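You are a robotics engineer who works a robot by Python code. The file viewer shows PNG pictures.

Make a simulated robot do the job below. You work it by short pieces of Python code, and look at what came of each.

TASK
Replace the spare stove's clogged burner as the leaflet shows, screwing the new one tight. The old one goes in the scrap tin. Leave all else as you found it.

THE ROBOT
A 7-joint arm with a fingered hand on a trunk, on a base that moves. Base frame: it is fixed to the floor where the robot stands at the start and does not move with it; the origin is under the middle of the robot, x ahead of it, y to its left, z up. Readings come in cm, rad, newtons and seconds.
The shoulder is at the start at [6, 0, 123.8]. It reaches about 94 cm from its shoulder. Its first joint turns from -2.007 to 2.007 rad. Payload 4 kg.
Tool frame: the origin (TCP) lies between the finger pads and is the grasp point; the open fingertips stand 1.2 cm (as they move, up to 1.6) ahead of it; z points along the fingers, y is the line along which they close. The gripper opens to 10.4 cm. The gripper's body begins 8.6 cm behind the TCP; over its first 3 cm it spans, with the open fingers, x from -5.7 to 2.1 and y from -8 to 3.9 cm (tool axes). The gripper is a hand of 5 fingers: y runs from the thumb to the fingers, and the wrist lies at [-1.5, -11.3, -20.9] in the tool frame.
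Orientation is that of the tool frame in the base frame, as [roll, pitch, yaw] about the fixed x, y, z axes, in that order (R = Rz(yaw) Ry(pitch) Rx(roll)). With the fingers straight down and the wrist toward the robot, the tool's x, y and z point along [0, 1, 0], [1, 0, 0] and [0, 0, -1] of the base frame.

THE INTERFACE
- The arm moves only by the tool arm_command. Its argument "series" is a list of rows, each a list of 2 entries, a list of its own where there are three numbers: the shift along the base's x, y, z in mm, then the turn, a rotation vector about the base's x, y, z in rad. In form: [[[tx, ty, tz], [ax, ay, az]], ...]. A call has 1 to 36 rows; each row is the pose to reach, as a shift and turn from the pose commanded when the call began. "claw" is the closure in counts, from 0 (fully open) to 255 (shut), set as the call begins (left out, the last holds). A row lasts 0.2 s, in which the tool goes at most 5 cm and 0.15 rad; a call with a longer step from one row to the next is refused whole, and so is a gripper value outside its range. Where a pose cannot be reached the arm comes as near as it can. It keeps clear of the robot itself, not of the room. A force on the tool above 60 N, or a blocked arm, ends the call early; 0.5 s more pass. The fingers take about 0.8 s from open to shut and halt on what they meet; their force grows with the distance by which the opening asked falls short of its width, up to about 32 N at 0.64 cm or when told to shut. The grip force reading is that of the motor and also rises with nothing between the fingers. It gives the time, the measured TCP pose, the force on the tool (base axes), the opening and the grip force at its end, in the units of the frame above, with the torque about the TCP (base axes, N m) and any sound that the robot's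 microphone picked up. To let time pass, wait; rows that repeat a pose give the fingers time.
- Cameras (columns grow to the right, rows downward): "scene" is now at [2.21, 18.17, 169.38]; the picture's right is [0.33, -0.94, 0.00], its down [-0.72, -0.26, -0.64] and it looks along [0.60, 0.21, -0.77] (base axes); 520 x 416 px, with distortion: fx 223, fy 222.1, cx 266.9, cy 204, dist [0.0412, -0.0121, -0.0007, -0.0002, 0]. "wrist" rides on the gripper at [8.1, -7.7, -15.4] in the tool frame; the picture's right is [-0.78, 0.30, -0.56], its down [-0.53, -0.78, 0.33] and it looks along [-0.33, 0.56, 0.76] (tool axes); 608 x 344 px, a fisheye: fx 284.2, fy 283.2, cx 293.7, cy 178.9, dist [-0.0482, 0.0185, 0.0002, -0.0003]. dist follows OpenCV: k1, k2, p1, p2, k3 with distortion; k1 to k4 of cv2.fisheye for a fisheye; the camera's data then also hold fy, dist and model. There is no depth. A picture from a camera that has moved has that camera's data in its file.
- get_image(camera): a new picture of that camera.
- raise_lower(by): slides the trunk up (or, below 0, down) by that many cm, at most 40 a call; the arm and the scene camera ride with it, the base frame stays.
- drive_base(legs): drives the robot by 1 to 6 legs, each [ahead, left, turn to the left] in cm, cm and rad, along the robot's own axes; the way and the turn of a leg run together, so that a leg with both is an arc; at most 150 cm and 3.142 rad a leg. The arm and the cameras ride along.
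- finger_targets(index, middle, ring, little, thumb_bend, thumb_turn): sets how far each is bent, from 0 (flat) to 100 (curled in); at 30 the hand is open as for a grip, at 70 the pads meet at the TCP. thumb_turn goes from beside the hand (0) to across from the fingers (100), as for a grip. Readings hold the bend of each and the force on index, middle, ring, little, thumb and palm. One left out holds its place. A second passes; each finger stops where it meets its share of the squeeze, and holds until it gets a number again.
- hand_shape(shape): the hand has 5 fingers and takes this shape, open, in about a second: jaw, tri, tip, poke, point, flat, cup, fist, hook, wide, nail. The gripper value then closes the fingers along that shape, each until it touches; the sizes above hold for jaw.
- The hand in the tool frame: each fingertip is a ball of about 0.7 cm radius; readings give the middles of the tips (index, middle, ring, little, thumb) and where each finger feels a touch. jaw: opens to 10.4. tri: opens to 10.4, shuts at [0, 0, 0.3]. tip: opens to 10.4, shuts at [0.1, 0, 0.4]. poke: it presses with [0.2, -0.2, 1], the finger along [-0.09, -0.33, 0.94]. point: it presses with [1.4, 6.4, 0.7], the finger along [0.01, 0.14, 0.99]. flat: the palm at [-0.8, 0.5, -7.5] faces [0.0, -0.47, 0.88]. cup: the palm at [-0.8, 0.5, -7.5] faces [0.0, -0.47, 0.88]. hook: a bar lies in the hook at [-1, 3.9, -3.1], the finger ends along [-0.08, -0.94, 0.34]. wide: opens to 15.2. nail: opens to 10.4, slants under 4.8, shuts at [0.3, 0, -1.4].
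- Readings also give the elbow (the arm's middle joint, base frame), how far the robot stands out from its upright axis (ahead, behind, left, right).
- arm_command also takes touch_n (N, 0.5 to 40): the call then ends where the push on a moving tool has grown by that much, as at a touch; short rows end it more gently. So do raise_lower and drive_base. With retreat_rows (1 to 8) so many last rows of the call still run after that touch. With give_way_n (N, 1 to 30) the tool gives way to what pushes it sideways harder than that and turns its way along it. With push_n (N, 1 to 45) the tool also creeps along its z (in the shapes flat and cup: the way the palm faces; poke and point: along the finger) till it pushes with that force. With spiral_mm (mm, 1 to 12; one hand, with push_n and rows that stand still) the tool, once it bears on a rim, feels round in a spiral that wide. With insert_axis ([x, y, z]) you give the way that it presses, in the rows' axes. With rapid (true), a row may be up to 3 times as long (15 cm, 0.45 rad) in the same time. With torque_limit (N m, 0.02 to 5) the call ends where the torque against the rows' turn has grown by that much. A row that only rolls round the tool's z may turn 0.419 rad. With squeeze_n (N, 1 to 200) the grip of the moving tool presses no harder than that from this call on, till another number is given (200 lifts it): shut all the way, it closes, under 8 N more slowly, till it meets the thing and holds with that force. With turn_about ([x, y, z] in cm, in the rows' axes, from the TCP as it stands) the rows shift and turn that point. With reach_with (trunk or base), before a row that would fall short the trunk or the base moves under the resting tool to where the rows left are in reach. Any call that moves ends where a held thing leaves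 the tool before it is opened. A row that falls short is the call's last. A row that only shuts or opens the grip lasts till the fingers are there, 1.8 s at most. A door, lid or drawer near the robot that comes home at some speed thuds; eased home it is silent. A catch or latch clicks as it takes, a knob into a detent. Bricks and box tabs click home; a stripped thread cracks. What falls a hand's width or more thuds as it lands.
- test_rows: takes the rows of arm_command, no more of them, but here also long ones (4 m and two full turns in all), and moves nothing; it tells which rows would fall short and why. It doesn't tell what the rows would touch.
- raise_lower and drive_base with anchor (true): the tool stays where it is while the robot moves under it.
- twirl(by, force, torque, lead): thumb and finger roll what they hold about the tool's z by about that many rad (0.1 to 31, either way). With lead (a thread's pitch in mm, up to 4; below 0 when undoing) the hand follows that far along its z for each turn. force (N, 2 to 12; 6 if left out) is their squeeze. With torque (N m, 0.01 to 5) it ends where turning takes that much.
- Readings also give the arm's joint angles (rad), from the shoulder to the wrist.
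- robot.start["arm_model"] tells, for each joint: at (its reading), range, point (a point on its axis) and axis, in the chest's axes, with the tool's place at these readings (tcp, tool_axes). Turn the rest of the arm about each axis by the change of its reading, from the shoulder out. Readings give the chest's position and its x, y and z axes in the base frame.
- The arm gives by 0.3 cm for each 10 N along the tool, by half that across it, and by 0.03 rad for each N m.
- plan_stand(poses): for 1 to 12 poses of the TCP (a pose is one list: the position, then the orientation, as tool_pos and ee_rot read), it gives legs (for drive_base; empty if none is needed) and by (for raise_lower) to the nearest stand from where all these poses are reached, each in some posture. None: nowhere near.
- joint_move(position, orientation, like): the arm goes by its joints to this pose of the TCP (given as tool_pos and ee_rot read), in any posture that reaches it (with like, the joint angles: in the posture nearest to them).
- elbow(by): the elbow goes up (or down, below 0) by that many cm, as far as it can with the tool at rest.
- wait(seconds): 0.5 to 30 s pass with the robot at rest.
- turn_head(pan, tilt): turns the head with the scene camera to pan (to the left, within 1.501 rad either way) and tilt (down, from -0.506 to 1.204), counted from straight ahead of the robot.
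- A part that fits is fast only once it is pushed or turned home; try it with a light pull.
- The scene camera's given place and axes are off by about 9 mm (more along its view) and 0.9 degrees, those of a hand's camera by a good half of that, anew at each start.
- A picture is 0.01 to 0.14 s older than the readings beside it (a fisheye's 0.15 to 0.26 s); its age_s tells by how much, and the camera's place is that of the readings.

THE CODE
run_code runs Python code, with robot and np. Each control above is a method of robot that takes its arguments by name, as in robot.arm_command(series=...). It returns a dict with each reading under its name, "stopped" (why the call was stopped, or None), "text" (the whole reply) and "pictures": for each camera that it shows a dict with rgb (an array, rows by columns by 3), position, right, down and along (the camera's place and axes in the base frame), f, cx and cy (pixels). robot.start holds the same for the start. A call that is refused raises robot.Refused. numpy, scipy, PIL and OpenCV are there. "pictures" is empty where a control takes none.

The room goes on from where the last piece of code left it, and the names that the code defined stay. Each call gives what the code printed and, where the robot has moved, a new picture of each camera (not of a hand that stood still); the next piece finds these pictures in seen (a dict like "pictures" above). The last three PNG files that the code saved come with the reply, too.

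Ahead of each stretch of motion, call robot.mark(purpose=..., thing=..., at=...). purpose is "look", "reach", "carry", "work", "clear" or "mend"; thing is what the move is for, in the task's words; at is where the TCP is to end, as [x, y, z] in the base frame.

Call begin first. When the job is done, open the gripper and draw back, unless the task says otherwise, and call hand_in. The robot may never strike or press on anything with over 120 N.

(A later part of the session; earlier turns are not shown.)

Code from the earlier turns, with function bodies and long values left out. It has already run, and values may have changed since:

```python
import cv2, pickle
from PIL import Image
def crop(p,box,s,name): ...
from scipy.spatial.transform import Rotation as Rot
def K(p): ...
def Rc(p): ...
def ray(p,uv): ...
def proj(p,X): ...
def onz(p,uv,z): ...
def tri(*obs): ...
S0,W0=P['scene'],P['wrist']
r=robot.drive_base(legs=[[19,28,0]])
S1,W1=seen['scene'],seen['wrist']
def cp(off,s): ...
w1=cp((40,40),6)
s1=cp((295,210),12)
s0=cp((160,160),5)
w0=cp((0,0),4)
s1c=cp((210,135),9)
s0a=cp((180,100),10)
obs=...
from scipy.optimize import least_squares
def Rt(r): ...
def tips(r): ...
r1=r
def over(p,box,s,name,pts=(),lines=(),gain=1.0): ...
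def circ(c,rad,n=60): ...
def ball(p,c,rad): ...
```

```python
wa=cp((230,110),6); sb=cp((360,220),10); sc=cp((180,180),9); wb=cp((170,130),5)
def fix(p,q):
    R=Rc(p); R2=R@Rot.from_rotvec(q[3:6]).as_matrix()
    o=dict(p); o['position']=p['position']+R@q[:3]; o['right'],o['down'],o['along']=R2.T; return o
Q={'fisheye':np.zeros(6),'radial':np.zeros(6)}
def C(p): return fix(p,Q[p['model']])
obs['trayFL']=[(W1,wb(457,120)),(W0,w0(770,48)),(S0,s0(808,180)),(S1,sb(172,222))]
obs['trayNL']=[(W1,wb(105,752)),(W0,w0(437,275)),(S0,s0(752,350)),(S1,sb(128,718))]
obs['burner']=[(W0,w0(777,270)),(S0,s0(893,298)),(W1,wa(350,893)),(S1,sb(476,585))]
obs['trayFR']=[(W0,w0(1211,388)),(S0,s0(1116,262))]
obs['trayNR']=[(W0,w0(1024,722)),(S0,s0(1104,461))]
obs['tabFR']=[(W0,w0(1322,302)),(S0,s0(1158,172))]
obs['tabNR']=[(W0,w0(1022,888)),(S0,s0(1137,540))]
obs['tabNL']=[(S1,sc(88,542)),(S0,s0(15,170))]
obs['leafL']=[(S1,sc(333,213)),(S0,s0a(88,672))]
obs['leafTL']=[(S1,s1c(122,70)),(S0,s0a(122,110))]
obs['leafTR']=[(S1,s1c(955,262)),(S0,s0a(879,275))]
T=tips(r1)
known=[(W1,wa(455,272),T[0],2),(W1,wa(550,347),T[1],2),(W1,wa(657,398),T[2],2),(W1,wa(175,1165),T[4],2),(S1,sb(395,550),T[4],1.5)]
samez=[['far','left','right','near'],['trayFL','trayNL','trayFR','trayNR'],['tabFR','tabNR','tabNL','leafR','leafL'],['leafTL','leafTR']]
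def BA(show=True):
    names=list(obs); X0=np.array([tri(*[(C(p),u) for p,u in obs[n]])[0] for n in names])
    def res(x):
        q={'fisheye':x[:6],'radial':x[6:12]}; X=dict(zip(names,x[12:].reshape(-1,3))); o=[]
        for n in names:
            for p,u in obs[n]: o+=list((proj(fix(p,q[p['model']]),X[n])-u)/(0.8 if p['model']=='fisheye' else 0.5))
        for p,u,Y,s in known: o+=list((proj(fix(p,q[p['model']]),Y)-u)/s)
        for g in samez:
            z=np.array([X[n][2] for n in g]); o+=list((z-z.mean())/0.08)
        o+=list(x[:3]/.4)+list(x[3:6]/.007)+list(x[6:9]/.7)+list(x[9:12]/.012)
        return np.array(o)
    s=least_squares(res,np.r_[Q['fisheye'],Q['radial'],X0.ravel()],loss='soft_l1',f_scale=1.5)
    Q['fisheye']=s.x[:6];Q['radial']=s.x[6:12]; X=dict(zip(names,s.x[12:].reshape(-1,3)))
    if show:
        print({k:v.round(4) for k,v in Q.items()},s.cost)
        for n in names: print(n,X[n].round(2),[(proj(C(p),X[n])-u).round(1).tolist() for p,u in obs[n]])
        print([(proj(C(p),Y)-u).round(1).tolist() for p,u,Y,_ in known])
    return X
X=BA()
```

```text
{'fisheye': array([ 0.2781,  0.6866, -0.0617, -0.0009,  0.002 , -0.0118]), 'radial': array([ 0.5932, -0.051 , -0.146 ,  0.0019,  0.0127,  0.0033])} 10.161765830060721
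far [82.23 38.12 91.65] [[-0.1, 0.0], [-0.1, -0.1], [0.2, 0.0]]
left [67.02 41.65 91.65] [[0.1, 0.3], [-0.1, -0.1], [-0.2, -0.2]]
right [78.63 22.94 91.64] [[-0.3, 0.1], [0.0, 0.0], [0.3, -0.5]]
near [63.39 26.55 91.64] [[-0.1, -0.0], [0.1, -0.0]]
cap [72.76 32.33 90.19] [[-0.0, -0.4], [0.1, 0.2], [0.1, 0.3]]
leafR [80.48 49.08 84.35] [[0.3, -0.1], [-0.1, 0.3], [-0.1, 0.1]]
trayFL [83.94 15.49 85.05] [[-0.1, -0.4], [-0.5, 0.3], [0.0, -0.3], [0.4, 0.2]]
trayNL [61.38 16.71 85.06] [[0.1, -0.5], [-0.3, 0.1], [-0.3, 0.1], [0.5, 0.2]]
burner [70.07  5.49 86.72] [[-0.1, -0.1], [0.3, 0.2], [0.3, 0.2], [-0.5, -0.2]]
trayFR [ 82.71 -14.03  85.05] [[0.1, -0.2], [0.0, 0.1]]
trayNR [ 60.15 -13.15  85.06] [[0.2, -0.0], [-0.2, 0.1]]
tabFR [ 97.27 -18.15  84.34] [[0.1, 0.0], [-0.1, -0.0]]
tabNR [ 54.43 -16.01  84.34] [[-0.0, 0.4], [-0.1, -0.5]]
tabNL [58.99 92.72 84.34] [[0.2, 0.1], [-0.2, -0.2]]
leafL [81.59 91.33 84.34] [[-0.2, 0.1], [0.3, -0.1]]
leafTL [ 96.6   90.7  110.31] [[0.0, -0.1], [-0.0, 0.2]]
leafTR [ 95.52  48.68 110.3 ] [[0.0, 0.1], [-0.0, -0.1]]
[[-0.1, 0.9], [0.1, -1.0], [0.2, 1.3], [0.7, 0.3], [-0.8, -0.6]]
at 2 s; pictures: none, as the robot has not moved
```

```python
def fitcirc(views,x0,fixc=None):
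    def res(x):
        c=x[:3].copy()
        if fixc is not None: c[:2]=fixc
        o=[]
        for p,U in views:
            Y=onz(C(p),np.array(U),c[2]); o+=list(np.linalg.norm(Y[:,:2]-c[:2],axis=1)-x[3])
        return np.array(o)
    s=least_squares(res,x0); return s.x.round(2),np.abs(s.fun).max().round(2)
cen=np.mean([X[k] for k in('far','left','right','near')],0)[:2];print(cen)
ringW=[w1(*u) for u in[(176,640),(215,800),(330,935),(480,995),(700,987),(880,875),(955,690),(915,465),(800,325),(520,260),(350,315),(260,390)]]
ringS=[s1(*u) for u in[(228,440),(270,330),(350,272),(500,263),(650,335),(765,520),(740,650),(520,733),(380,690),(280,600)]]
print('ring',fitcirc([(W1,ringW),(S1,ringS)],[72.8,32.3,87,8]),fitcirc([(W1,ringW)],[72.8,32.3,87,8],cen))
capW=[w1(*u) for u in[(453,530),(490,440),(570,402),(670,432),(714,540),(680,620),(520,645),(470,595)]]
print('cap',fitcirc([(W1,capW)],[72.8,32.3,90,2.7],cen))
rimW=[w1(*u) for u in[(80,600),(150,390),(350,220),(560,168),(800,230),(960,390),(1060,650),(1000,880),(800,1070),(560,1130),(300,1050),(130,850)]]
print('rim',fitcirc([(W1,rimW)],[72.8,32.3,87,11],cen))
for n,u in {'legL_bot':(200,552),'legL_in':(225,545),'legL_out':(172,545),'legL_topin':(240,485),'armL_in_bot':(455,495),'armL_in_top':(455,462),'armR_top':(720,492),'armR_bot':(720,525),'legR_bot':(950,615),'innerR':(690,495),'innerL':(487,465)}.items():
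    d=ray(C(W1),w1(*u)); a=X['left']-X['right']; nn=np.cross(a,[0,0,1]); o=C(W1)['position']; Y=o+d*((X['left']-o)@nn)/(d@nn)
    print(n,np.linalg.norm(Y[:2]-cen).round(2),Y[2].round(2))
print('tin',[onz(C(S1),sc(*u),86).round(1) for u in[(668,358),(872,425),(780,665),(552,580)]])
over(W1,(100,90,180,170),14,'a.png',gain=2.2)
```

```text
[72.81568394 32.31476742]
ring (array([72.56, 32.19, 87.74,  9.01]), np.float64(0.24)) (array([ 72.8 , 859.84,  87.06,   9.21]), np.float64(0.19))
cap (array([ 72.8 , 633.35,  90.06,   2.9 ]), np.float64(0.09))
rim (array([  72.8 , -560.01,   87.32,   11.55]), np.float64(0.37))
legL_bot 8.72 87.58
legL_in 8.08 87.97
legL_out 9.38 87.81
legL_topin 7.51 90.51
armL_in_bot 2.82 90.78
armL_in_top 2.87 92.03
armR_top 2.64 91.88
armR_bot 2.87 90.59
legR_bot 8.82 87.63
innerR 2.05 91.65
innerL 2.21 92.03
tin [array([77.3, 69.7, 86. ]), array([76.7, 58.6, 86. ]), array([62.7, 58.7, 86. ]), array([63.4, 70.3, 86. ])]
at 2 s; pictures: a.png
```

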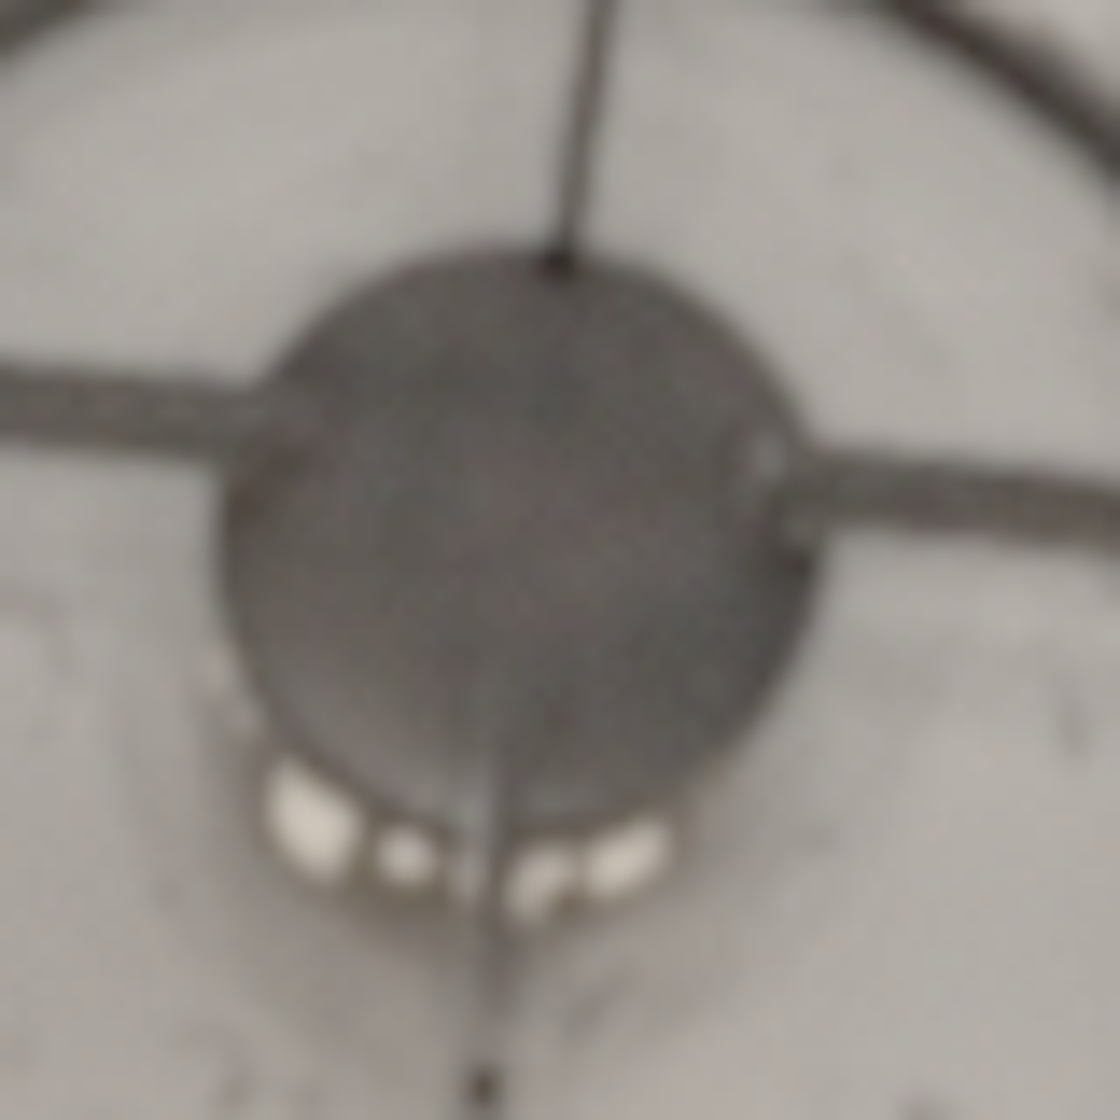

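```python
last=r1
def Ry(deg): return Rot.from_euler('xyz',[np.pi,0,np.radians(deg)])
def rows_to(wps,R1=None,v=3.5,w=0.12,blend=3.0,start=None,rspan=(0,1),nmin=2):
    s=start or last
    p0=np.array(s['tool_pos'],float); R0=Rot.from_euler('xyz',s['ee_rot'])
    Pn=[p0]+[np.array(a,float) for a in wps]; pts=[Pn[0]]
    for i in range(1,len(Pn)-1):
        a,b,c=Pn[i-1],Pn[i],Pn[i+1]; la,lc=np.linalg.norm(a-b),np.linalg.norm(c-b)
        A=b+(a-b)/la*min(blend,la*.5); Cc=b+(c-b)/lc*min(blend,lc*.5)
        for t in np.linspace(0,1,12): pts.append((1-t)**2*A+2*t*(1-t)*b+t*t*Cc)
    pts.append(Pn[-1]); pts=np.array(pts); L=np.r_[0,np.cumsum(np.linalg.norm(np.diff(pts,axis=0),axis=1))]
    rv=np.zeros(3) if R1 is None else (R1*R0.inv()).as_rotvec()
    n=max(nmin,int(np.ceil(max(L[-1]/v,np.linalg.norm(rv)/w/(rspan[1]-rspan[0]))*1.3)))
    tt=np.linspace(0,1,400); vel=np.minimum(1,np.minimum(tt,1-tt)/.22+.05); u=np.cumsum(vel); u=(u-u[0])/(u[-1]-u[0])
    out=[]
    for k in range(1,n+1):
        f=np.interp(k/n,tt,u); p=np.array([np.interp(f*L[-1],L,pts[:,j]) for j in range(3)])
        g=np.clip((f-rspan[0])/(rspan[1]-rspan[0]),0,1)
        out.append([((p-p0)*10).round(2).tolist(),(rv*g).round(4).tolist()])
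    return out
def show(r):
    print({k:r.get(k) for k in('stopped','time','tool_pos','ee_rot','contact_force','wrist_torque','gripper_width','grasp_force','finger forces')})
    extra=[l for l in r['text'].split('\n') if not any(l.startswith(k) for k in('time','tool_pos','ee_rot','contact_force','wrist_torque','gripper_width','grasp_force','finger forces','shape','bend','elbow','trunk','robot x','stands','chest','head'))]
    print('\n'.join(extra))
def cmd(series,**k):
    global last
    last=robot.arm_command(series=series,**k); show(last); return last
def go(wps,R1=None,v=3.5,w=0.12,blend=3.0,rspan=(0,1),nmin=2,**k):
    return cmd(rows_to(wps,R1,v,w,blend,None,rspan,nmin),**k)
YG=121.8
ua=np.array([np.cos(np.radians(YG)),np.sin(np.radians(YG))])
g=cen-4.0*ua
print(robot.test_rows(series=rows_to([[*g,91.3],[*g,99],[71.9,78,99],[71.9,78,88]],Ry(YG),v=5,rspan=(0,.2)))['text'])
robot.mark(purpose='reach',thing='pan support of the spare stove',at=[*g,91.3])
last=robot.hand_shape(shape='tri'); show(last)
go([[*(g+[-1,-1]),100.5],[*g,96.5]],Ry(YG),claw=140)
```

```text
every row is in reach
fingertips at the last pose, as now bent (base frame): [[76.4, 81.7, 87.7], [77.4, 80.3, 87.6], [78.3, 78.9, 88.0], [78.9, 77.5, 89.9], [66.8, 75.0, 87.8]]
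{'stopped': None, 'time': 3.2, 'tool_pos': [65.34, 16.92, 105.59], 'ee_rot': [-3.139, 0.0, 1.567], 'contact_force': [0.3, 0.5, -0.8], 'wrist_torque': [-0.02, 0.03, 0.02], 'gripper_width': 10.19, 'grasp_force': 0.1, 'finger forces': [0.0, 0.0, 0.1, 0.0, 0.1, 0.0]}
fingertips: [[0.95, 5.81, 0.26], [-0.93, 5.88, 0.43], [-2.49, -0.67, -5.2], [-3.7, -0.95, -5.7], [-0.01, -5.89, 0.15]]
joint angles: [0.075, 0.398, -0.363, 2.213, -1.377, -0.361, 1.112]
{'stopped': None, 'time': 5.9, 'tool_pos': [75.03, 29.1, 96.6], 'ee_rot': [-3.137, 0.004, 2.121], 'contact_force': [0.3, -0.4, -0.1], 'wrist_torque': [-0.02, 0.03, 0.0], 'gripper_width': 4.6, 'grasp_force': 0.1, 'finger forces': [0.0, 0.1, 0.1, 0.0, 0.0, 0.0]}
fingertips: [[0.87, 3.12, 0.43], [-0.91, 2.92, 0.4], [-2.54, -0.7, -5.48], [-3.62, -0.79, -6.23], [-0.02, -3.15, 0.34]]
joint angles: [-0.019, 0.794, -0.194, 1.871, -1.424, -0.503, 0.916]
joints allow a turn about the tool's z of: [4.014, -5.411]
at 6 s; pictures: scene, wrist
```

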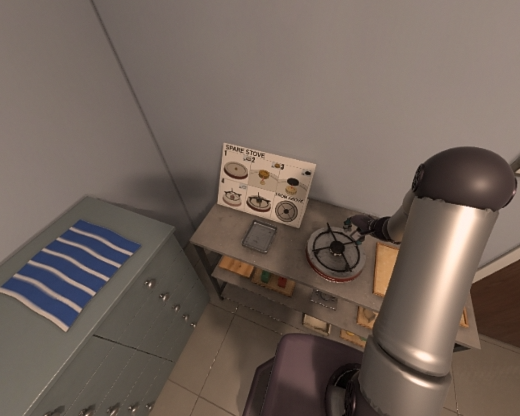

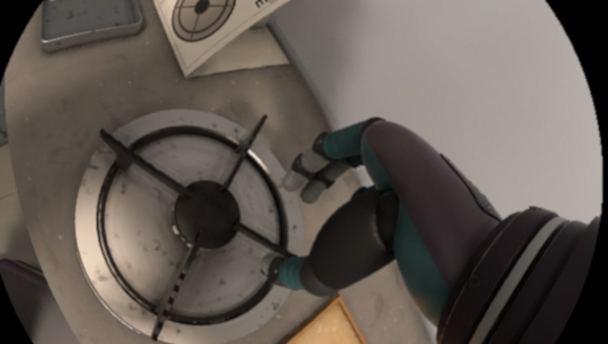

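```python
S2,W2=seen['scene'],seen['wrist']; r2=last
over(C(W2),(70,95,350,344),5,'a.png',[X[k] for k in('far','left','right','near','cap')],[ball(W2,t,.7) for t in tips(r2)[[0,1,4]]]+[circ([*cen,90.06],2.9)],1.4)
over(C(W2),(20,0,320,110),5,'b.png',[X['leafR']],gain=1.3)
over(C(S2),(295,200,405,290),10,'c.png',tips(r2)[[0,1,4]],gain=1.4)
```

```text
at 6 s; pictures: a.png, b.png, c.png
```

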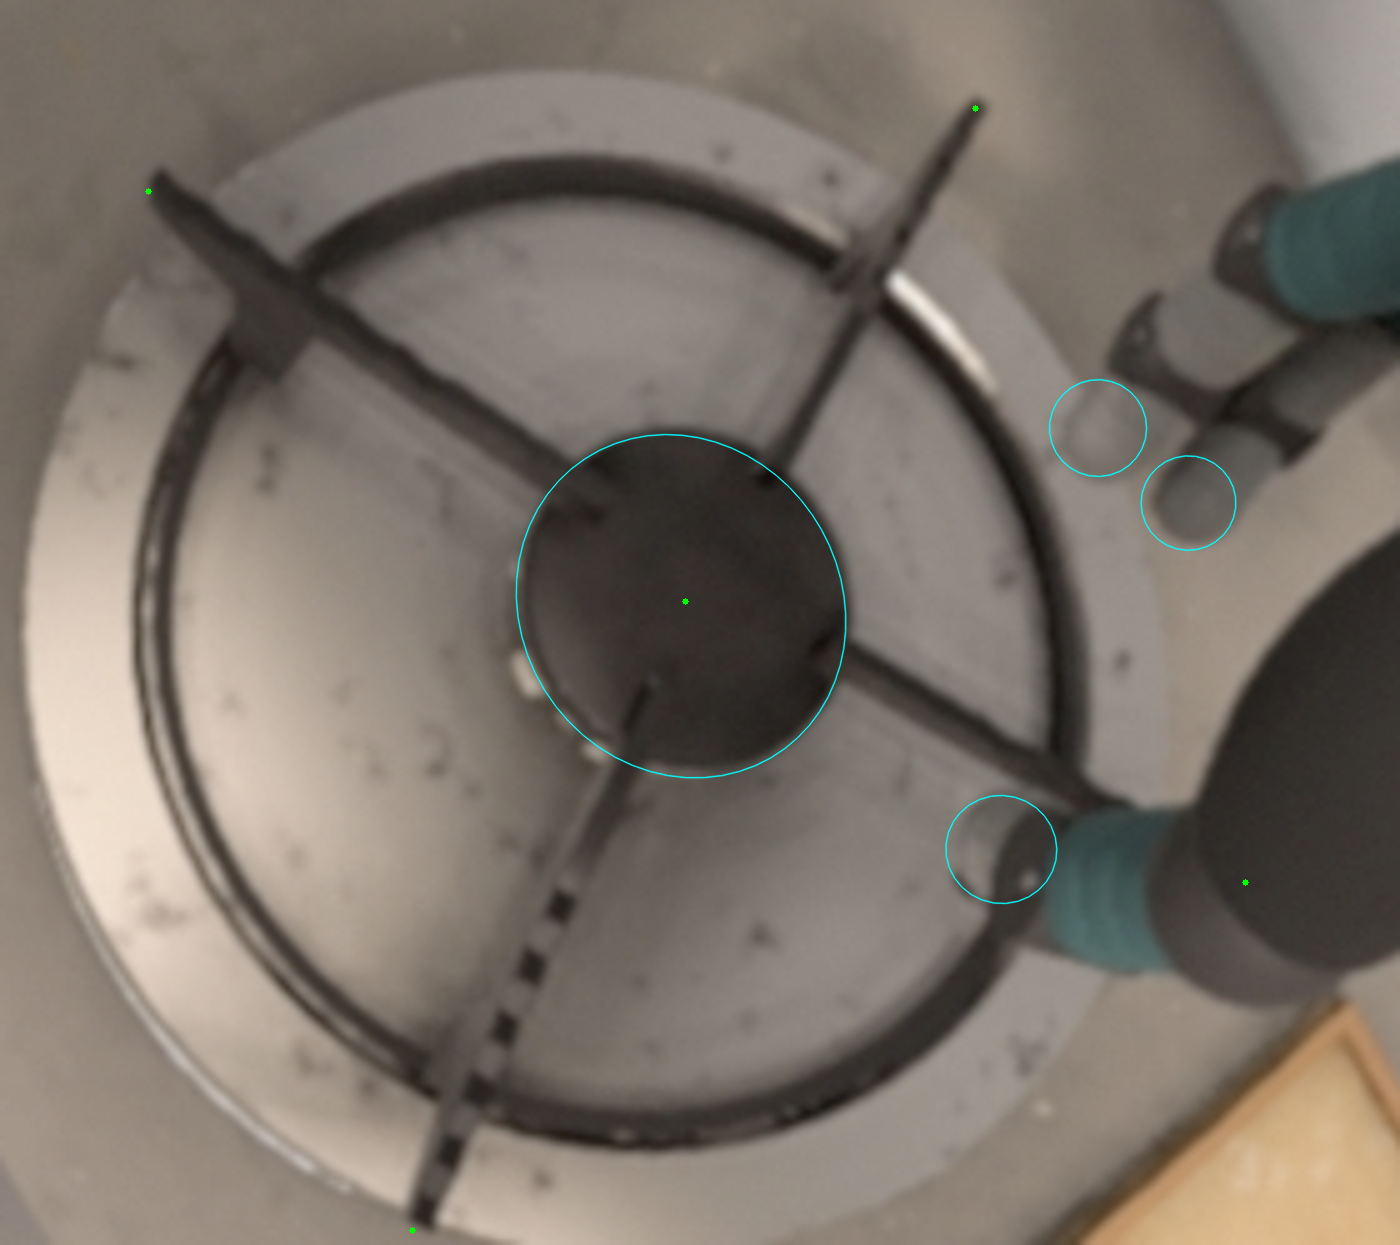

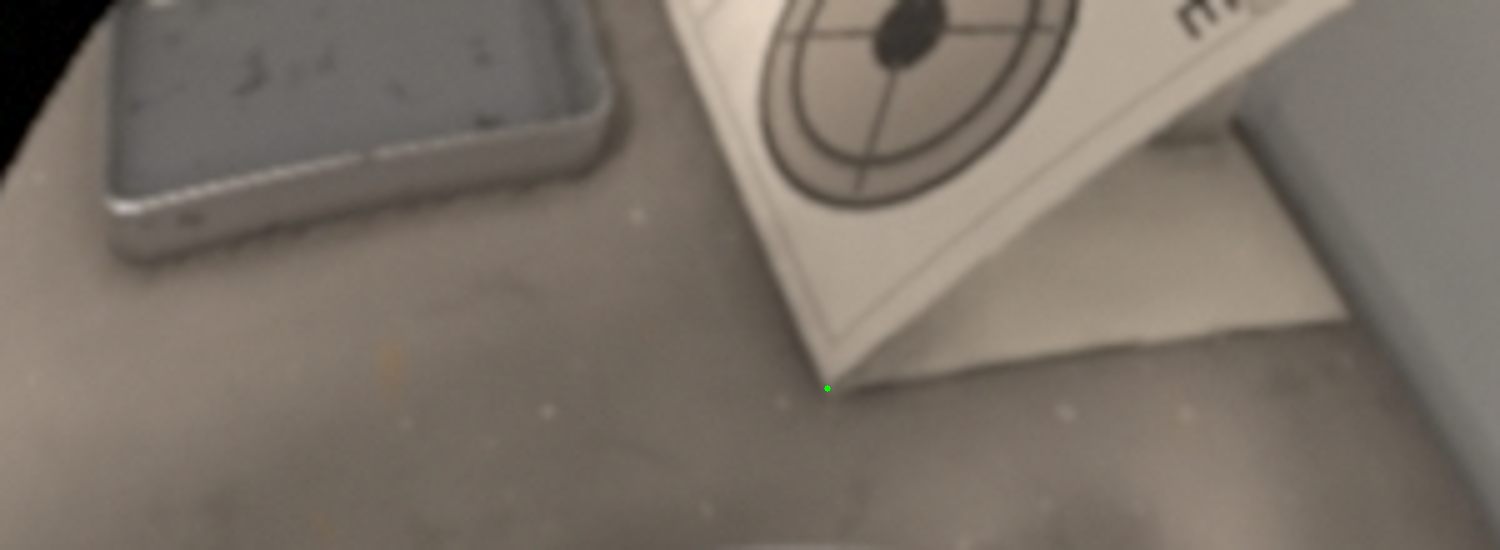

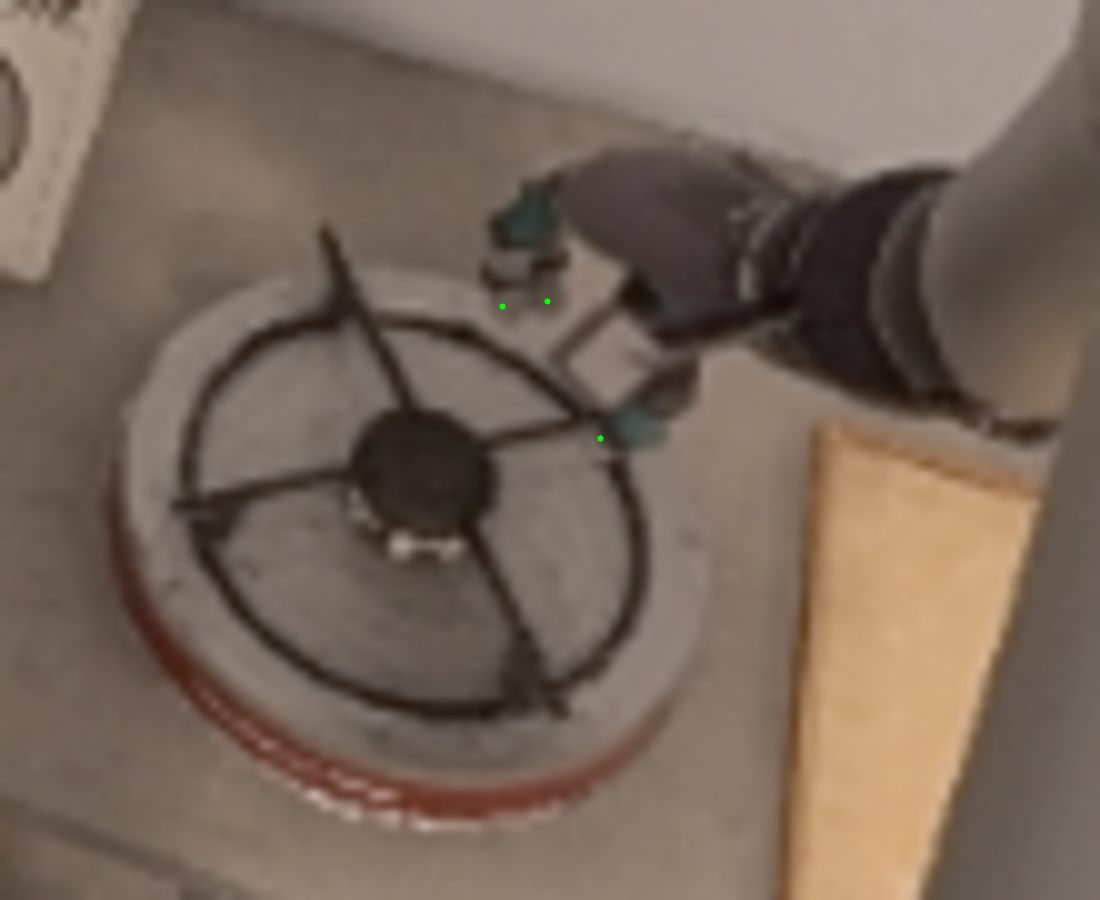

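```python
w2=cp((70,95),5); w2b=cp((20,0),5)
obs['far'].append((W2,w2(979,103))); obs['left'].append((W2,w2(156,176))); obs['near'].append((W2,w2(422,1225)))
obs['cap'].append((W2,w2(688,597))); obs['leafR'].append((W2,w2b(830,386))); obs['trayFL'].append((W2,w2(1347,1000)))
for n,a,b in[('r1',(95,612),(118,360)),('d1',(755,780),(761,935)),('d2',(460,765),(436,767)),('r2',(965,450),(1122,660)),('r3',(582,193),(830,178)),('r4',(485,215),(722,153)),('r5',(1010,790),(1024,1055)),('r6',(666,1047),(543,1180)),('d3',(842,427),(1006,577)),('t1',(1082,866),(1043,1107))]:
    obs[n]=[(W1,w1(*a)),(W2,w2(*b))]
T=tips(r2); known+=[(W2,w2(1192,502),T[1],1.5),(W2,w2(1100,425),T[0],2)]
samez[2].append('t1'); samez.append(['r1','r2','r3','r4','r5','r6'])
X=BA()
cen=np.mean([X[k] for k in('far','left','right','near')],0)[:2];print(cen)
```

```text
{'fisheye': array([ 1.705e-01,  6.719e-01, -2.953e-01,  1.000e-04,  4.400e-03,
       -9.700e-03]), 'radial': array([ 0.3041, -0.1242, -0.3159,  0.0024,  0.0138,  0.003 ])} 15.387563229674972
far [82.26 38.27 91.77] [[-0.0, -0.1], [-0.1, -0.1], [0.3, 0.0], [-0.1, 0.1]]
left [67.05 41.9  91.77] [[0.0, -0.5], [-0.3, -0.3], [-0.3, -0.3], [-0.2, 0.7]]
right [78.61 23.06 91.76] [[-0.3, 0.0], [0.0, 0.1], [0.3, -0.4]]
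near [63.36 26.65 91.77] [[0.5, -0.1], [0.2, 0.0], [-0.4, -0.1]]
cap [72.66 32.44 90.42] [[-0.1, -0.3], [0.2, 0.3], [0.1, 0.4], [0.0, -0.1]]
leafR [80.61 49.32 84.31] [[0.4, -0.1], [-0.3, 0.2], [-0.2, 0.1], [0.0, 0.1]]
trayFL [84.01 15.65 85.12] [[-0.4, -0.9], [-0.8, 0.5], [-0.0, -0.3], [0.3, 0.1], [0.5, 0.5]]
trayNL [61.36 16.84 85.15] [[0.2, -0.8], [-0.5, 0.4], [-0.3, 0.1], [0.4, 0.2]]
burner [70.01  5.61 86.91] [[-0.3, -0.0], [0.3, 0.3], [0.5, 0.1], [-0.5, -0.2]]
trayFR [ 82.83 -13.99  85.14] [[-0.0, -0.2], [0.1, 0.1]]
trayNR [ 60.15 -13.07  85.14] [[0.3, -0.1], [-0.2, 0.2]]
tabFR [ 97.63 -18.2   84.3 ] [[-0.1, 0.1], [0.0, -0.1]]
tabNR [ 54.47 -15.97  84.3 ] [[0.0, 0.4], [-0.1, -0.4]]
tabNL [59.05 93.01 84.3 ] [[0.2, 0.1], [-0.2, -0.1]]
leafL [81.71 91.62 84.3 ] [[-0.3, 0.0], [0.3, -0.0]]
leafTL [ 96.53  90.87 110.5 ] [[0.0, -0.1], [-0.0, 0.1]]
leafTR [ 95.49  48.85 110.49] [[0.0, 0.1], [-0.0, -0.1]]
r1 [65.77 40.96 87.66] [[0.5, -0.1], [-0.3, -0.0]]
d1 [71.68 26.54 87.18] [[0.3, -0.2], [-0.2, 0.0]]
d2 [68.02 32.08 87.43] [[-0.1, 0.0], [0.1, 0.0]]
r2 [81.56 26.98 87.66] [[0.0, -0.3], [-0.1, 0.2]]
r3 [81.2  39.08 87.66] [[-0.4, 0.2], [0.3, -0.0]]
r4 [79.07 40.45 87.66] [[0.0, 0.4], [0.1, -0.3]]
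r5 [74.65 21.63 87.66] [[0.2, -0.1], [-0.1, -0.0]]
r6 [65.54 25.18 87.66] [[0.3, -0.0], [-0.2, -0.1]]
d3 [80.4  29.79 87.17] [[0.1, -0.1], [-0.1, 0.1]]
t1 [75.77 18.92 84.29] [[-0.3, -0.4], [0.1, 0.4]]
[[0.5, 1.6], [0.4, -0.4], [0.3, 1.7], [2.5, -0.6], [-0.5, -0.4], [-0.2, 0.4], [0.3, 1.0]]
[72.8196929  32.46855355]
at 6 s; pictures: none, as the robot has not moved
```

```python
g=cen-4.1*ua
robot.mark(purpose='reach',thing='pan support of the spare stove',at=[*g,91.5])
go([[*g,91.5]],Ry(YG),v=1.5,touch_n=4)
if not last['stopped']:
    cmd([[[0,0,0],[0,0,0]]],claw=255)
```

```text
{'stopped': None, 'time': 8.4, 'tool_pos': [75.03, 28.93, 91.42], 'ee_rot': [3.14, -0.002, 2.126], 'contact_force': [-0.1, -0.1, 0.2], 'wrist_torque': [0.0, 0.02, 0.02], 'gripper_width': 4.6, 'grasp_force': 0.0, 'finger forces': [0.0, 0.0, 0.1, 0.1, 0.0, 0.0]}
fingertips: [[0.87, 3.12, 0.43], [-0.91, 2.92, 0.4], [-2.54, -0.7, -5.48], [-3.62, -0.79, -6.23], [-0.02, -3.15, 0.34]]
joint angles: [0.0, 0.934, -0.18, 1.833, -1.243, -0.539, 0.717]
joints allow a turn about the tool's z of: [4.014, -5.411]
{'stopped': None, 'time': 11.8, 'tool_pos': [74.86, 28.98, 91.5], 'ee_rot': [3.14, -0.002, 2.126], 'contact_force': [0.6, -0.7, 0.1], 'wrist_torque': [0.07, -0.09, -0.01], 'gripper_width': 0.0, 'grasp_force': 31.8, 'finger forces': [16.1, 14.0, 0.0, 0.1, 30.3, 0.0]}
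mean force: [-0.07, -0.14, 0.04]
fingertips: [[0.89, 0.63, 0.34], [-0.86, 0.61, 0.32], [-2.52, -0.58, -6.33], [-3.73, -0.66, -6.85], [0.0, -0.67, 0.21]]
touch: [[0.85, 0.23, 0.39], [-0.86, 0.2, 0.25], -, -, [-0.02, -0.22, 0.21]]
joint angles: [-0.002, 0.932, -0.18, 1.836, -1.237, -0.539, 0.714]
joints allow a turn about the tool's z of: [4.014, -5.411]
at 12 s; pictures: scene, wrist
```

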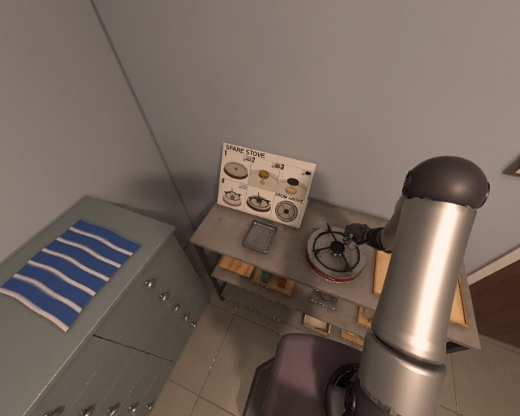

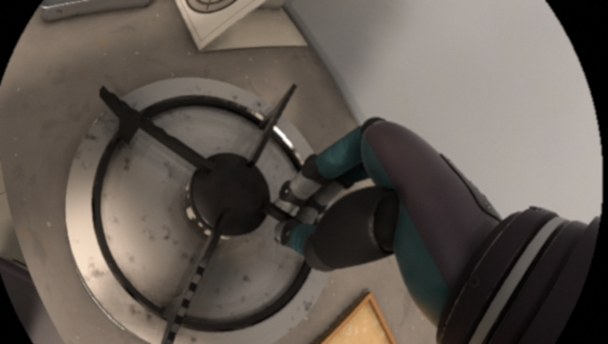

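```python
S3,W3=seen['scene'],seen['wrist']; r3=last
G_pick=np.array(last['tool_pos'])
robot.mark(purpose='carry',thing='pan support of the spare stove',at=[72.2,78.0,88.6])
go([[*G_pick[:2],98.0]],v=1.6)
```

```text
{'stopped': None, 'time': 13.6, 'tool_pos': [74.9, 28.92, 97.95], 'ee_rot': [3.14, -0.004, 2.126], 'contact_force': [0.8, 0.7, -2.5], 'wrist_torque': [-0.12, -0.05, 0.01], 'gripper_width': 0.0, 'grasp_force': 31.7, 'finger forces': [0.0, 1.8, 4.2, 0.0, 0.4, 0.0]}
fingertips: [[0.95, 0.5, 0.42], [-0.94, -0.42, -0.06], [-2.53, -0.43, -6.59], [-3.69, -0.53, -7.11], [0.06, 0.3, -0.14]]
touch: [-, [-0.86, 0.93, -1.52], [-3.09, 0.39, -3.85], -, [0.33, -0.02, -1.88]]
joint angles: [-0.007, 0.757, -0.192, 1.88, -1.487, -0.513, 0.967]
joints allow a turn about the tool's z of: [4.014, -5.411]
at 14 s; pictures: scene, wrist
```

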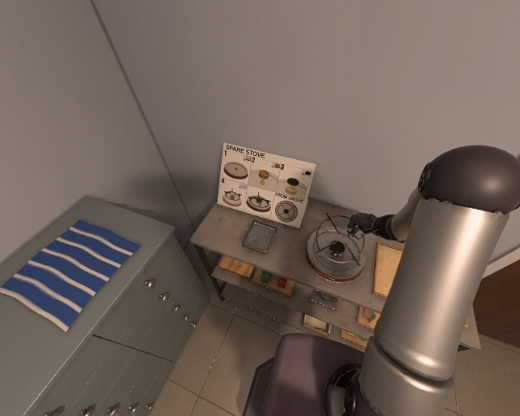

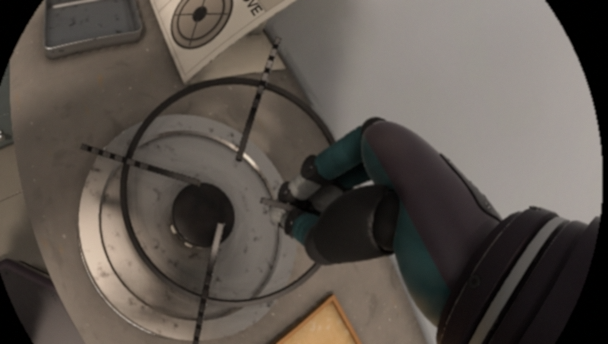

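```python
S4,W4=seen['scene'],seen['wrist']; r4=last
over(C(W4),(60,20,360,344),4,'a.png',gain=1.4)
over(C(S4),(295,200,405,290),10,'b.png',tips(r4)[[0,1,4]],gain=1.4)
over(C(W3),(60,60,360,344),4,'c.png',gain=1.4)
```

```text
at 14 s; pictures: a.png, b.png, c.png
```

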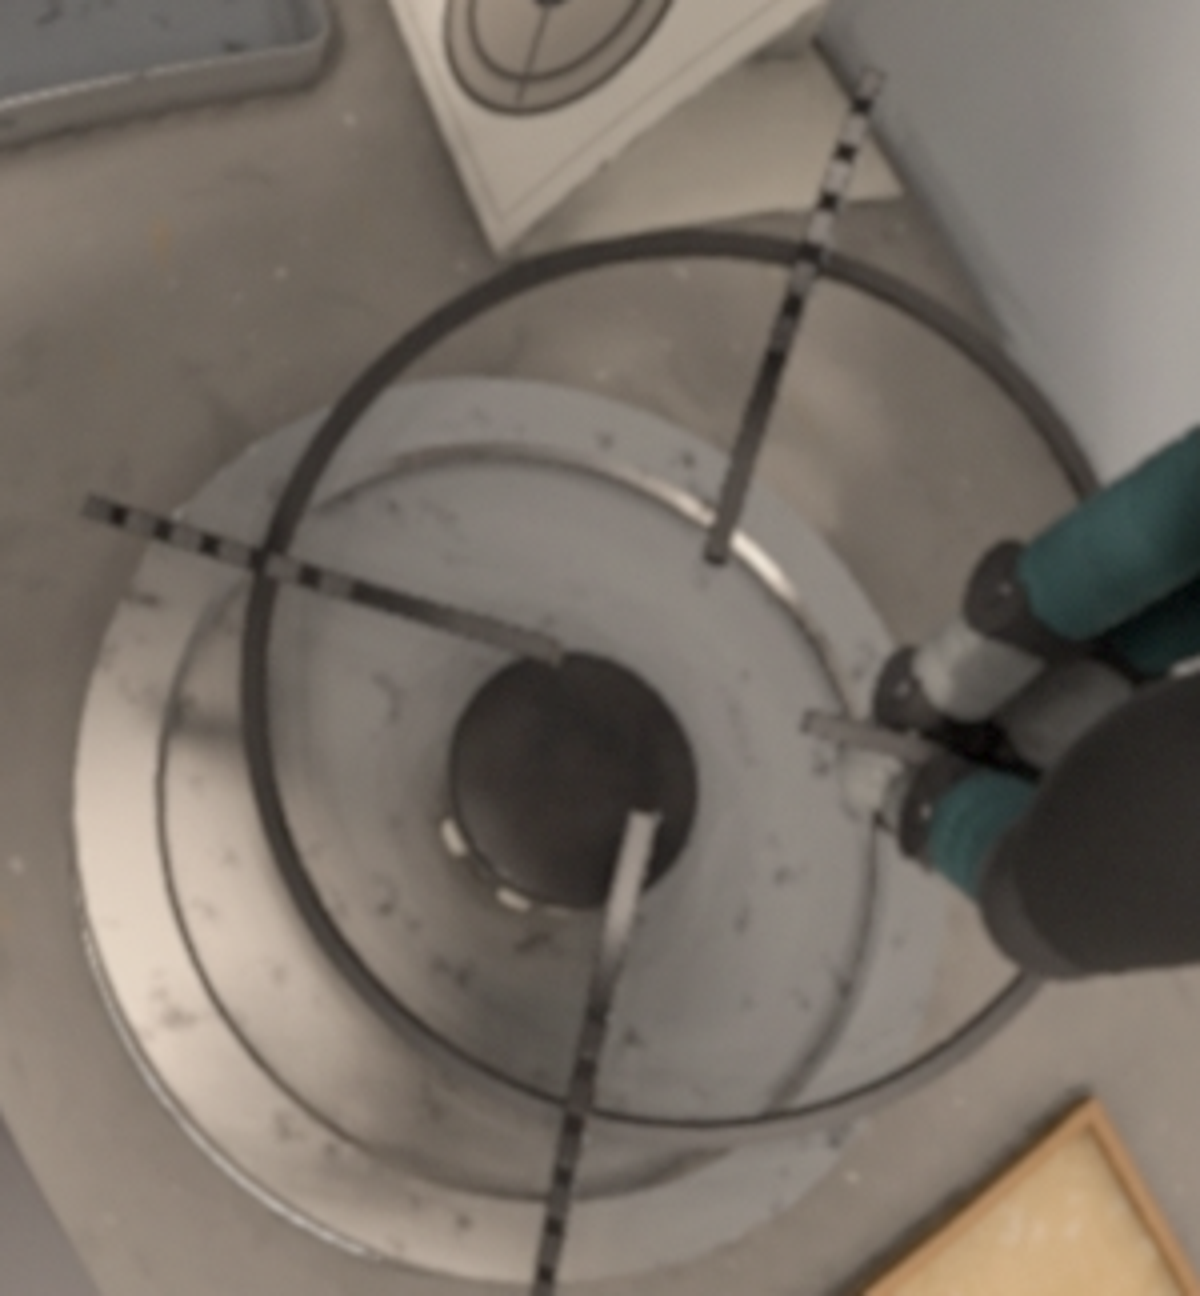

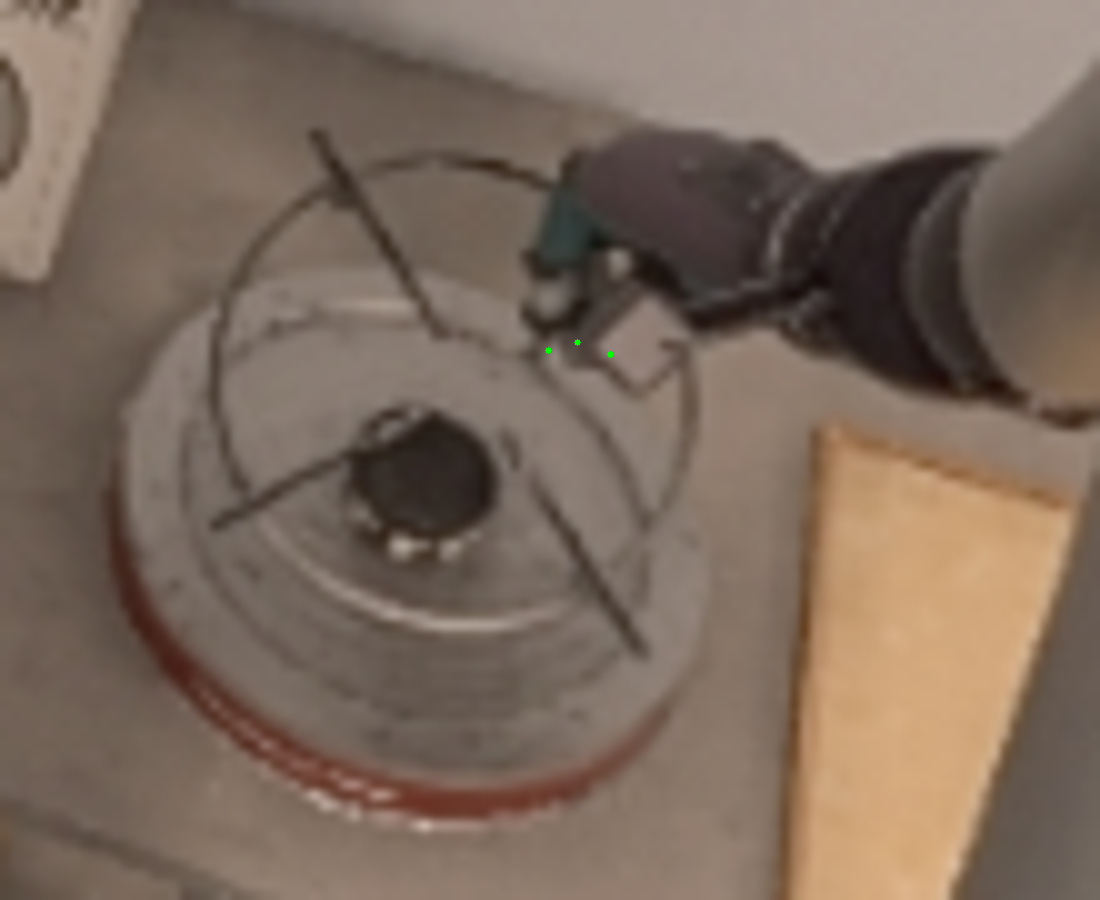

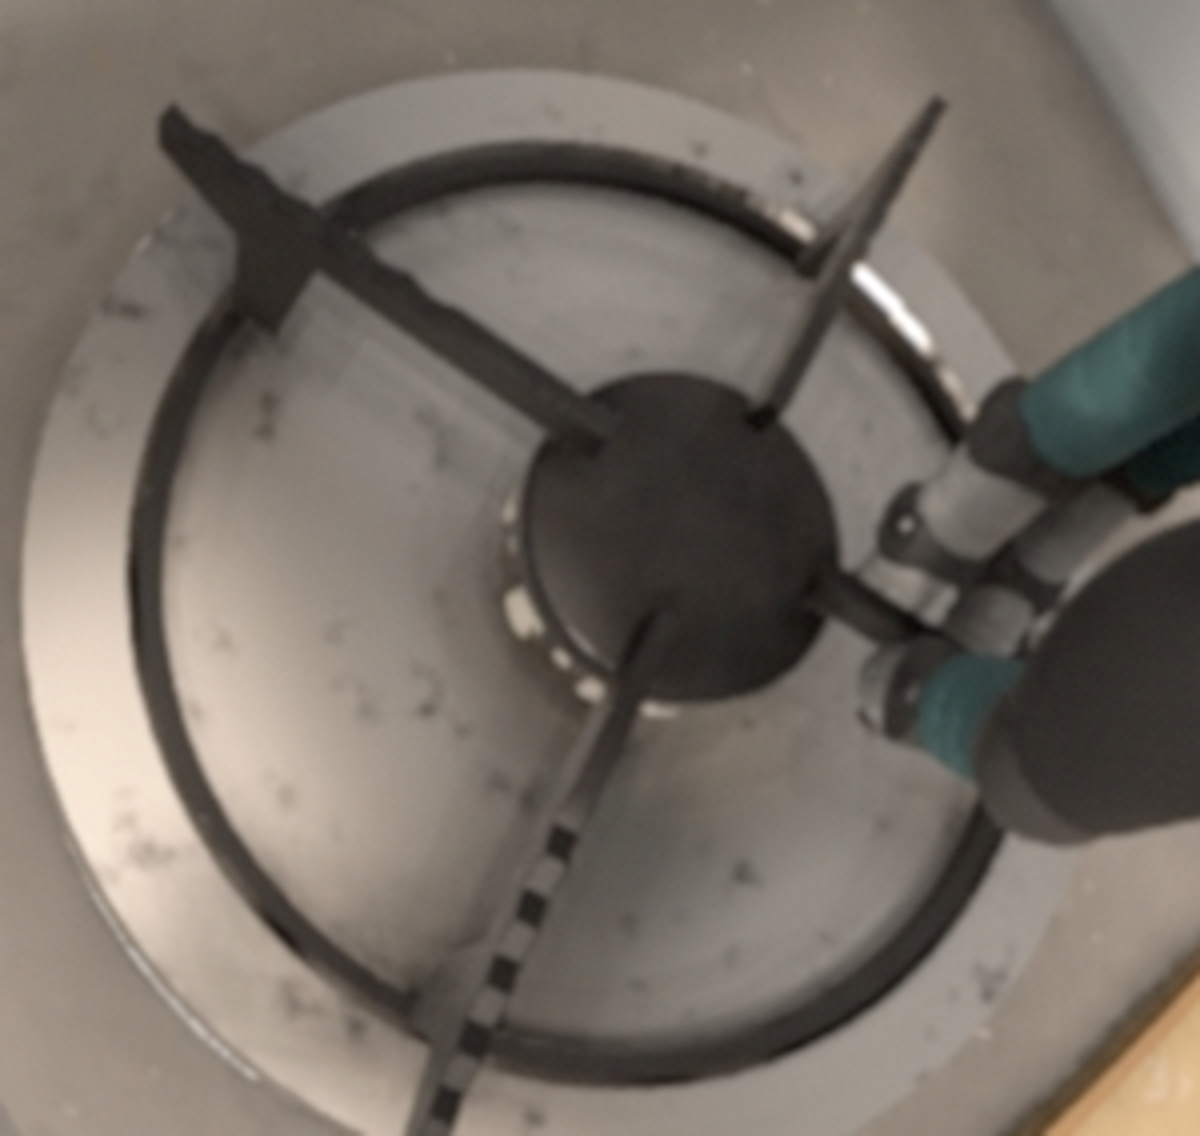

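```python
w4=cp((60,20),4); s4=cp((295,200),10); w3=cp((60,60),4)
# grate frame: x toward 'left' arm, z up, y = z cross x (toward 'near')
RO,RI=11.1,2.15
GP={'lo':[RO,0,0],'li':[RI,0,0],'fo':[0,-RO,0],'fi':[0,-RI,0],'no':[0,RO,0],'ni':[0,RI,0],'ro':[-RO,0,0],'ri':[-RI,0,0]}
def fitgrate(pts,ringpts,x0):
    def res(x):
        R=Rot.from_euler('xyz',x[3:6]); o=[]
        for p,k,u in pts: o+=list(proj(C(p),x[:3]+R.apply(GP[k]))-u)
        ring=x[:3]+R.apply(circ([0,0,-4.2],9.05,720))
        for p,U in ringpts:
            V=proj(C(p),ring)
            for u in U: o.append(np.min(np.linalg.norm(V-u,axis=1)))
        return np.array(o)
    s=least_squares(res,x0); print('pos',s.x[:3].round(2),'rpy',np.degrees(s.x[3:]).round(1),'res',np.abs(s.fun).max().round(1),np.sqrt(np.mean(s.fun**2)).round(2)); return s.x
def gl(x):
    R=Rot.from_euler('xyz',x[3:6]); return [x[:3]+R.apply(circ([0,0,-4.2],9.05))]+[x[:3]+R.apply(np.linspace(GP[a+'i'],GP[a+'o'],6)) for a in 'lfnr']
g3=fitgrate([(W3,'lo',w3(170,107)),(W3,'fo',w3(940,100)),(W3,'li',w3(620,420)),(W3,'fi',w3(770,415))],[(W3,[w3(*u) for u in[(147,560),(200,820),(330,965),(640,1062),(850,1000),(550,160),(400,190),(180,400)]])],[72.8,32.4,91.8,0,0,2.12])
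g4=fitgrate([(W4,'lo',w4(85,505)),(W4,'li',w4(563,655)),(W4,'fo',w4(875,72)),(W4,'fi',w4(715,562)),(W4,'ni',w4(646,812)),(W4,'ri',w4(805,720)),(S4,'fo',s4(315,130)),(S4,'lo',s4(212,528)),(S4,'no',s4(645,657))],[(W4,[w4(*u) for u in[(254,700),(300,910),(450,1060),(700,1130),(950,1045),(350,405),(520,272),(700,240),(950,330),(1070,460)]])],[72.8,32.4,96,0,.5,2.12])
print(np.min(gl(g4)[0][:,2]))
R4=Rot.from_euler('xyz',r4['ee_rot']); Rg=Rot.from_euler('xyz',g4[3:])
for k in('ri','ro'): print(k,R4.inv().apply(g4[:3]+Rg.apply(GP[k])-r4['tool_pos']).round(2))
over(C(W4),(60,20,360,344),4,'a.png',lines=gl(g4),gain=1.4)
```

```text
pos [72.69 32.43 91.87] rpy [  0.6  -0.8 121.2] res 2.5 1.42
pos [72.07 32.38 98.05] rpy [-23.9  17.1 132.9] res 3.4 1.24
89.97989868888487
ri [ 2.42 -0.18 -0.72]
ro [-5.97  1.47 -3.38]
at 14 s; pictures: a.png
```

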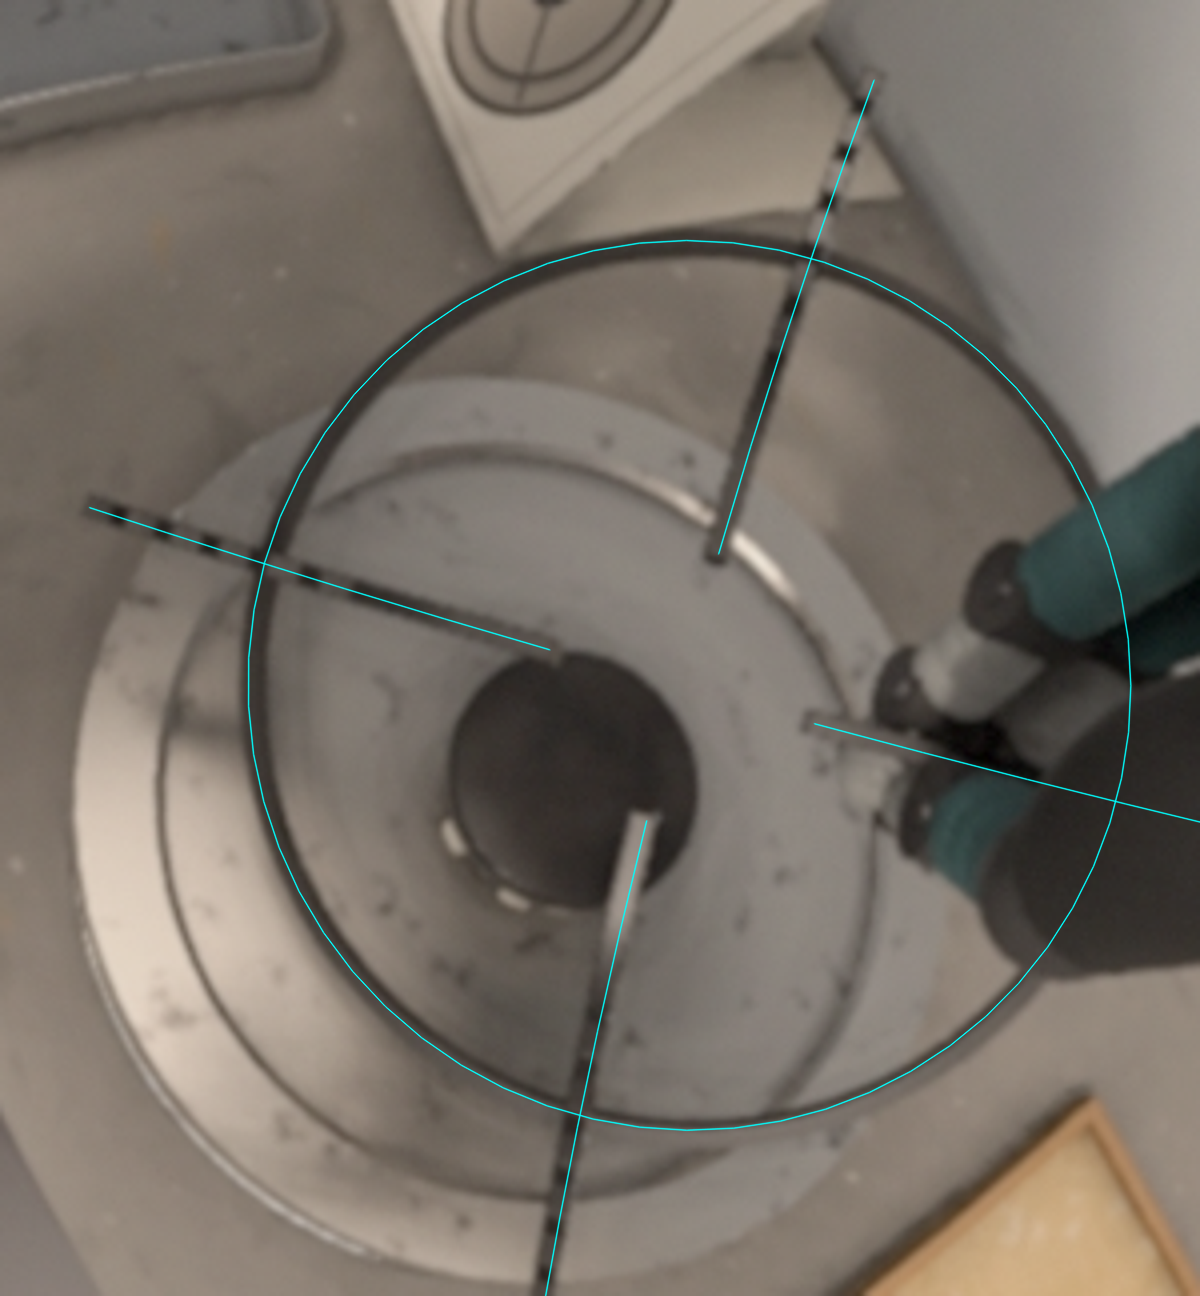

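```python
def inhand(r,x):
    R=Rot.from_euler('xyz',r['ee_rot']); return R.inv().apply(x[:3]-np.array(r['tool_pos'])), R.inv()*Rot.from_euler('xyz',x[3:])
def handfor(h,pos,Rg):
    R=Rg*h[1].inv(); return np.array(pos)-R.apply(h[0]),R
hG=inhand(r4,g4)
pT,RT=handfor(hG,[70.0,81.7,92.3],Rot.from_euler('z',135,degrees=True))
print(pT,np.degrees(RT.as_euler('xyz')))
ser=rows_to([[74.5,33,101],[pT[0],pT[1]-8,100],pT],RT,v=2.6,w=.06,blend=6,rspan=(0.03,.8))
print(len(ser),robot.test_rows(series=ser)['text'])
p0=np.array(last['tool_pos']);R0=Rot.from_euler('xyz',last['ee_rot'])
for s in ser[::3]:
    R=Rot.from_rotvec(s[1])*R0;p=p0+np.array(s[0])/10; x=np.r_[p+R.apply(hG[0]),(R*hG[1]).as_euler('xyz')]; A=np.vstack(gl(x)); print(p.round(1),A.min(0).round(1),A.max(0).round(1))
```

```text
[72.41049278 78.11903992 91.13316667] [-152.83837311  -10.86561055  117.56959802]
27 would fall short: row 25, 26, 27 (row 25: joint 7 at its end (1 is at the shoulder); short by 0.6 cm and 0.0 rad; another posture of the arm reaches the last pose; with reach_with the robot looks for a place from which the rows are in reach)
fingertips at the last pose, as now bent (base frame): [[72.1, 79.0, 90.8], [72.5, 77.0, 91.3], [76.4, 76.0, 96.7], [77.0, 74.9, 97.0], [72.6, 78.2, 91.2]]
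[74.9 29.2 98.2] [64.8 24.  90.2] [ 82.   42.  102.6]
[ 74.6  32.1 100.1] [64.5 26.9 92.3] [ 81.7  44.9 104.3]
[ 74.2  38.9 100.8] [63.9 33.6 93.8] [ 81.3  51.6 104.6]
[ 73.8  46.3 100.6] [63.4 40.9 94.5] [ 80.9  59.  103.9]
[ 73.3  53.6 100.4] [62.7 48.2 95.2] [ 80.4  66.3 103.1]
[ 72.9  61.  100.2] [61.9 55.6 95.9] [ 79.8  73.7 102.3]
[72.5 68.3 99.4] [61.2 62.9 96.1] [ 79.3  81.  100.8]
[72.4 74.3 95.4] [61.  68.8 92.4] [79.  86.9 96.6]
[72.4 77.4 91.9] [61.  71.9 88.9] [79.  90.  93.1]
at 14 s; pictures: scene, wrist
```

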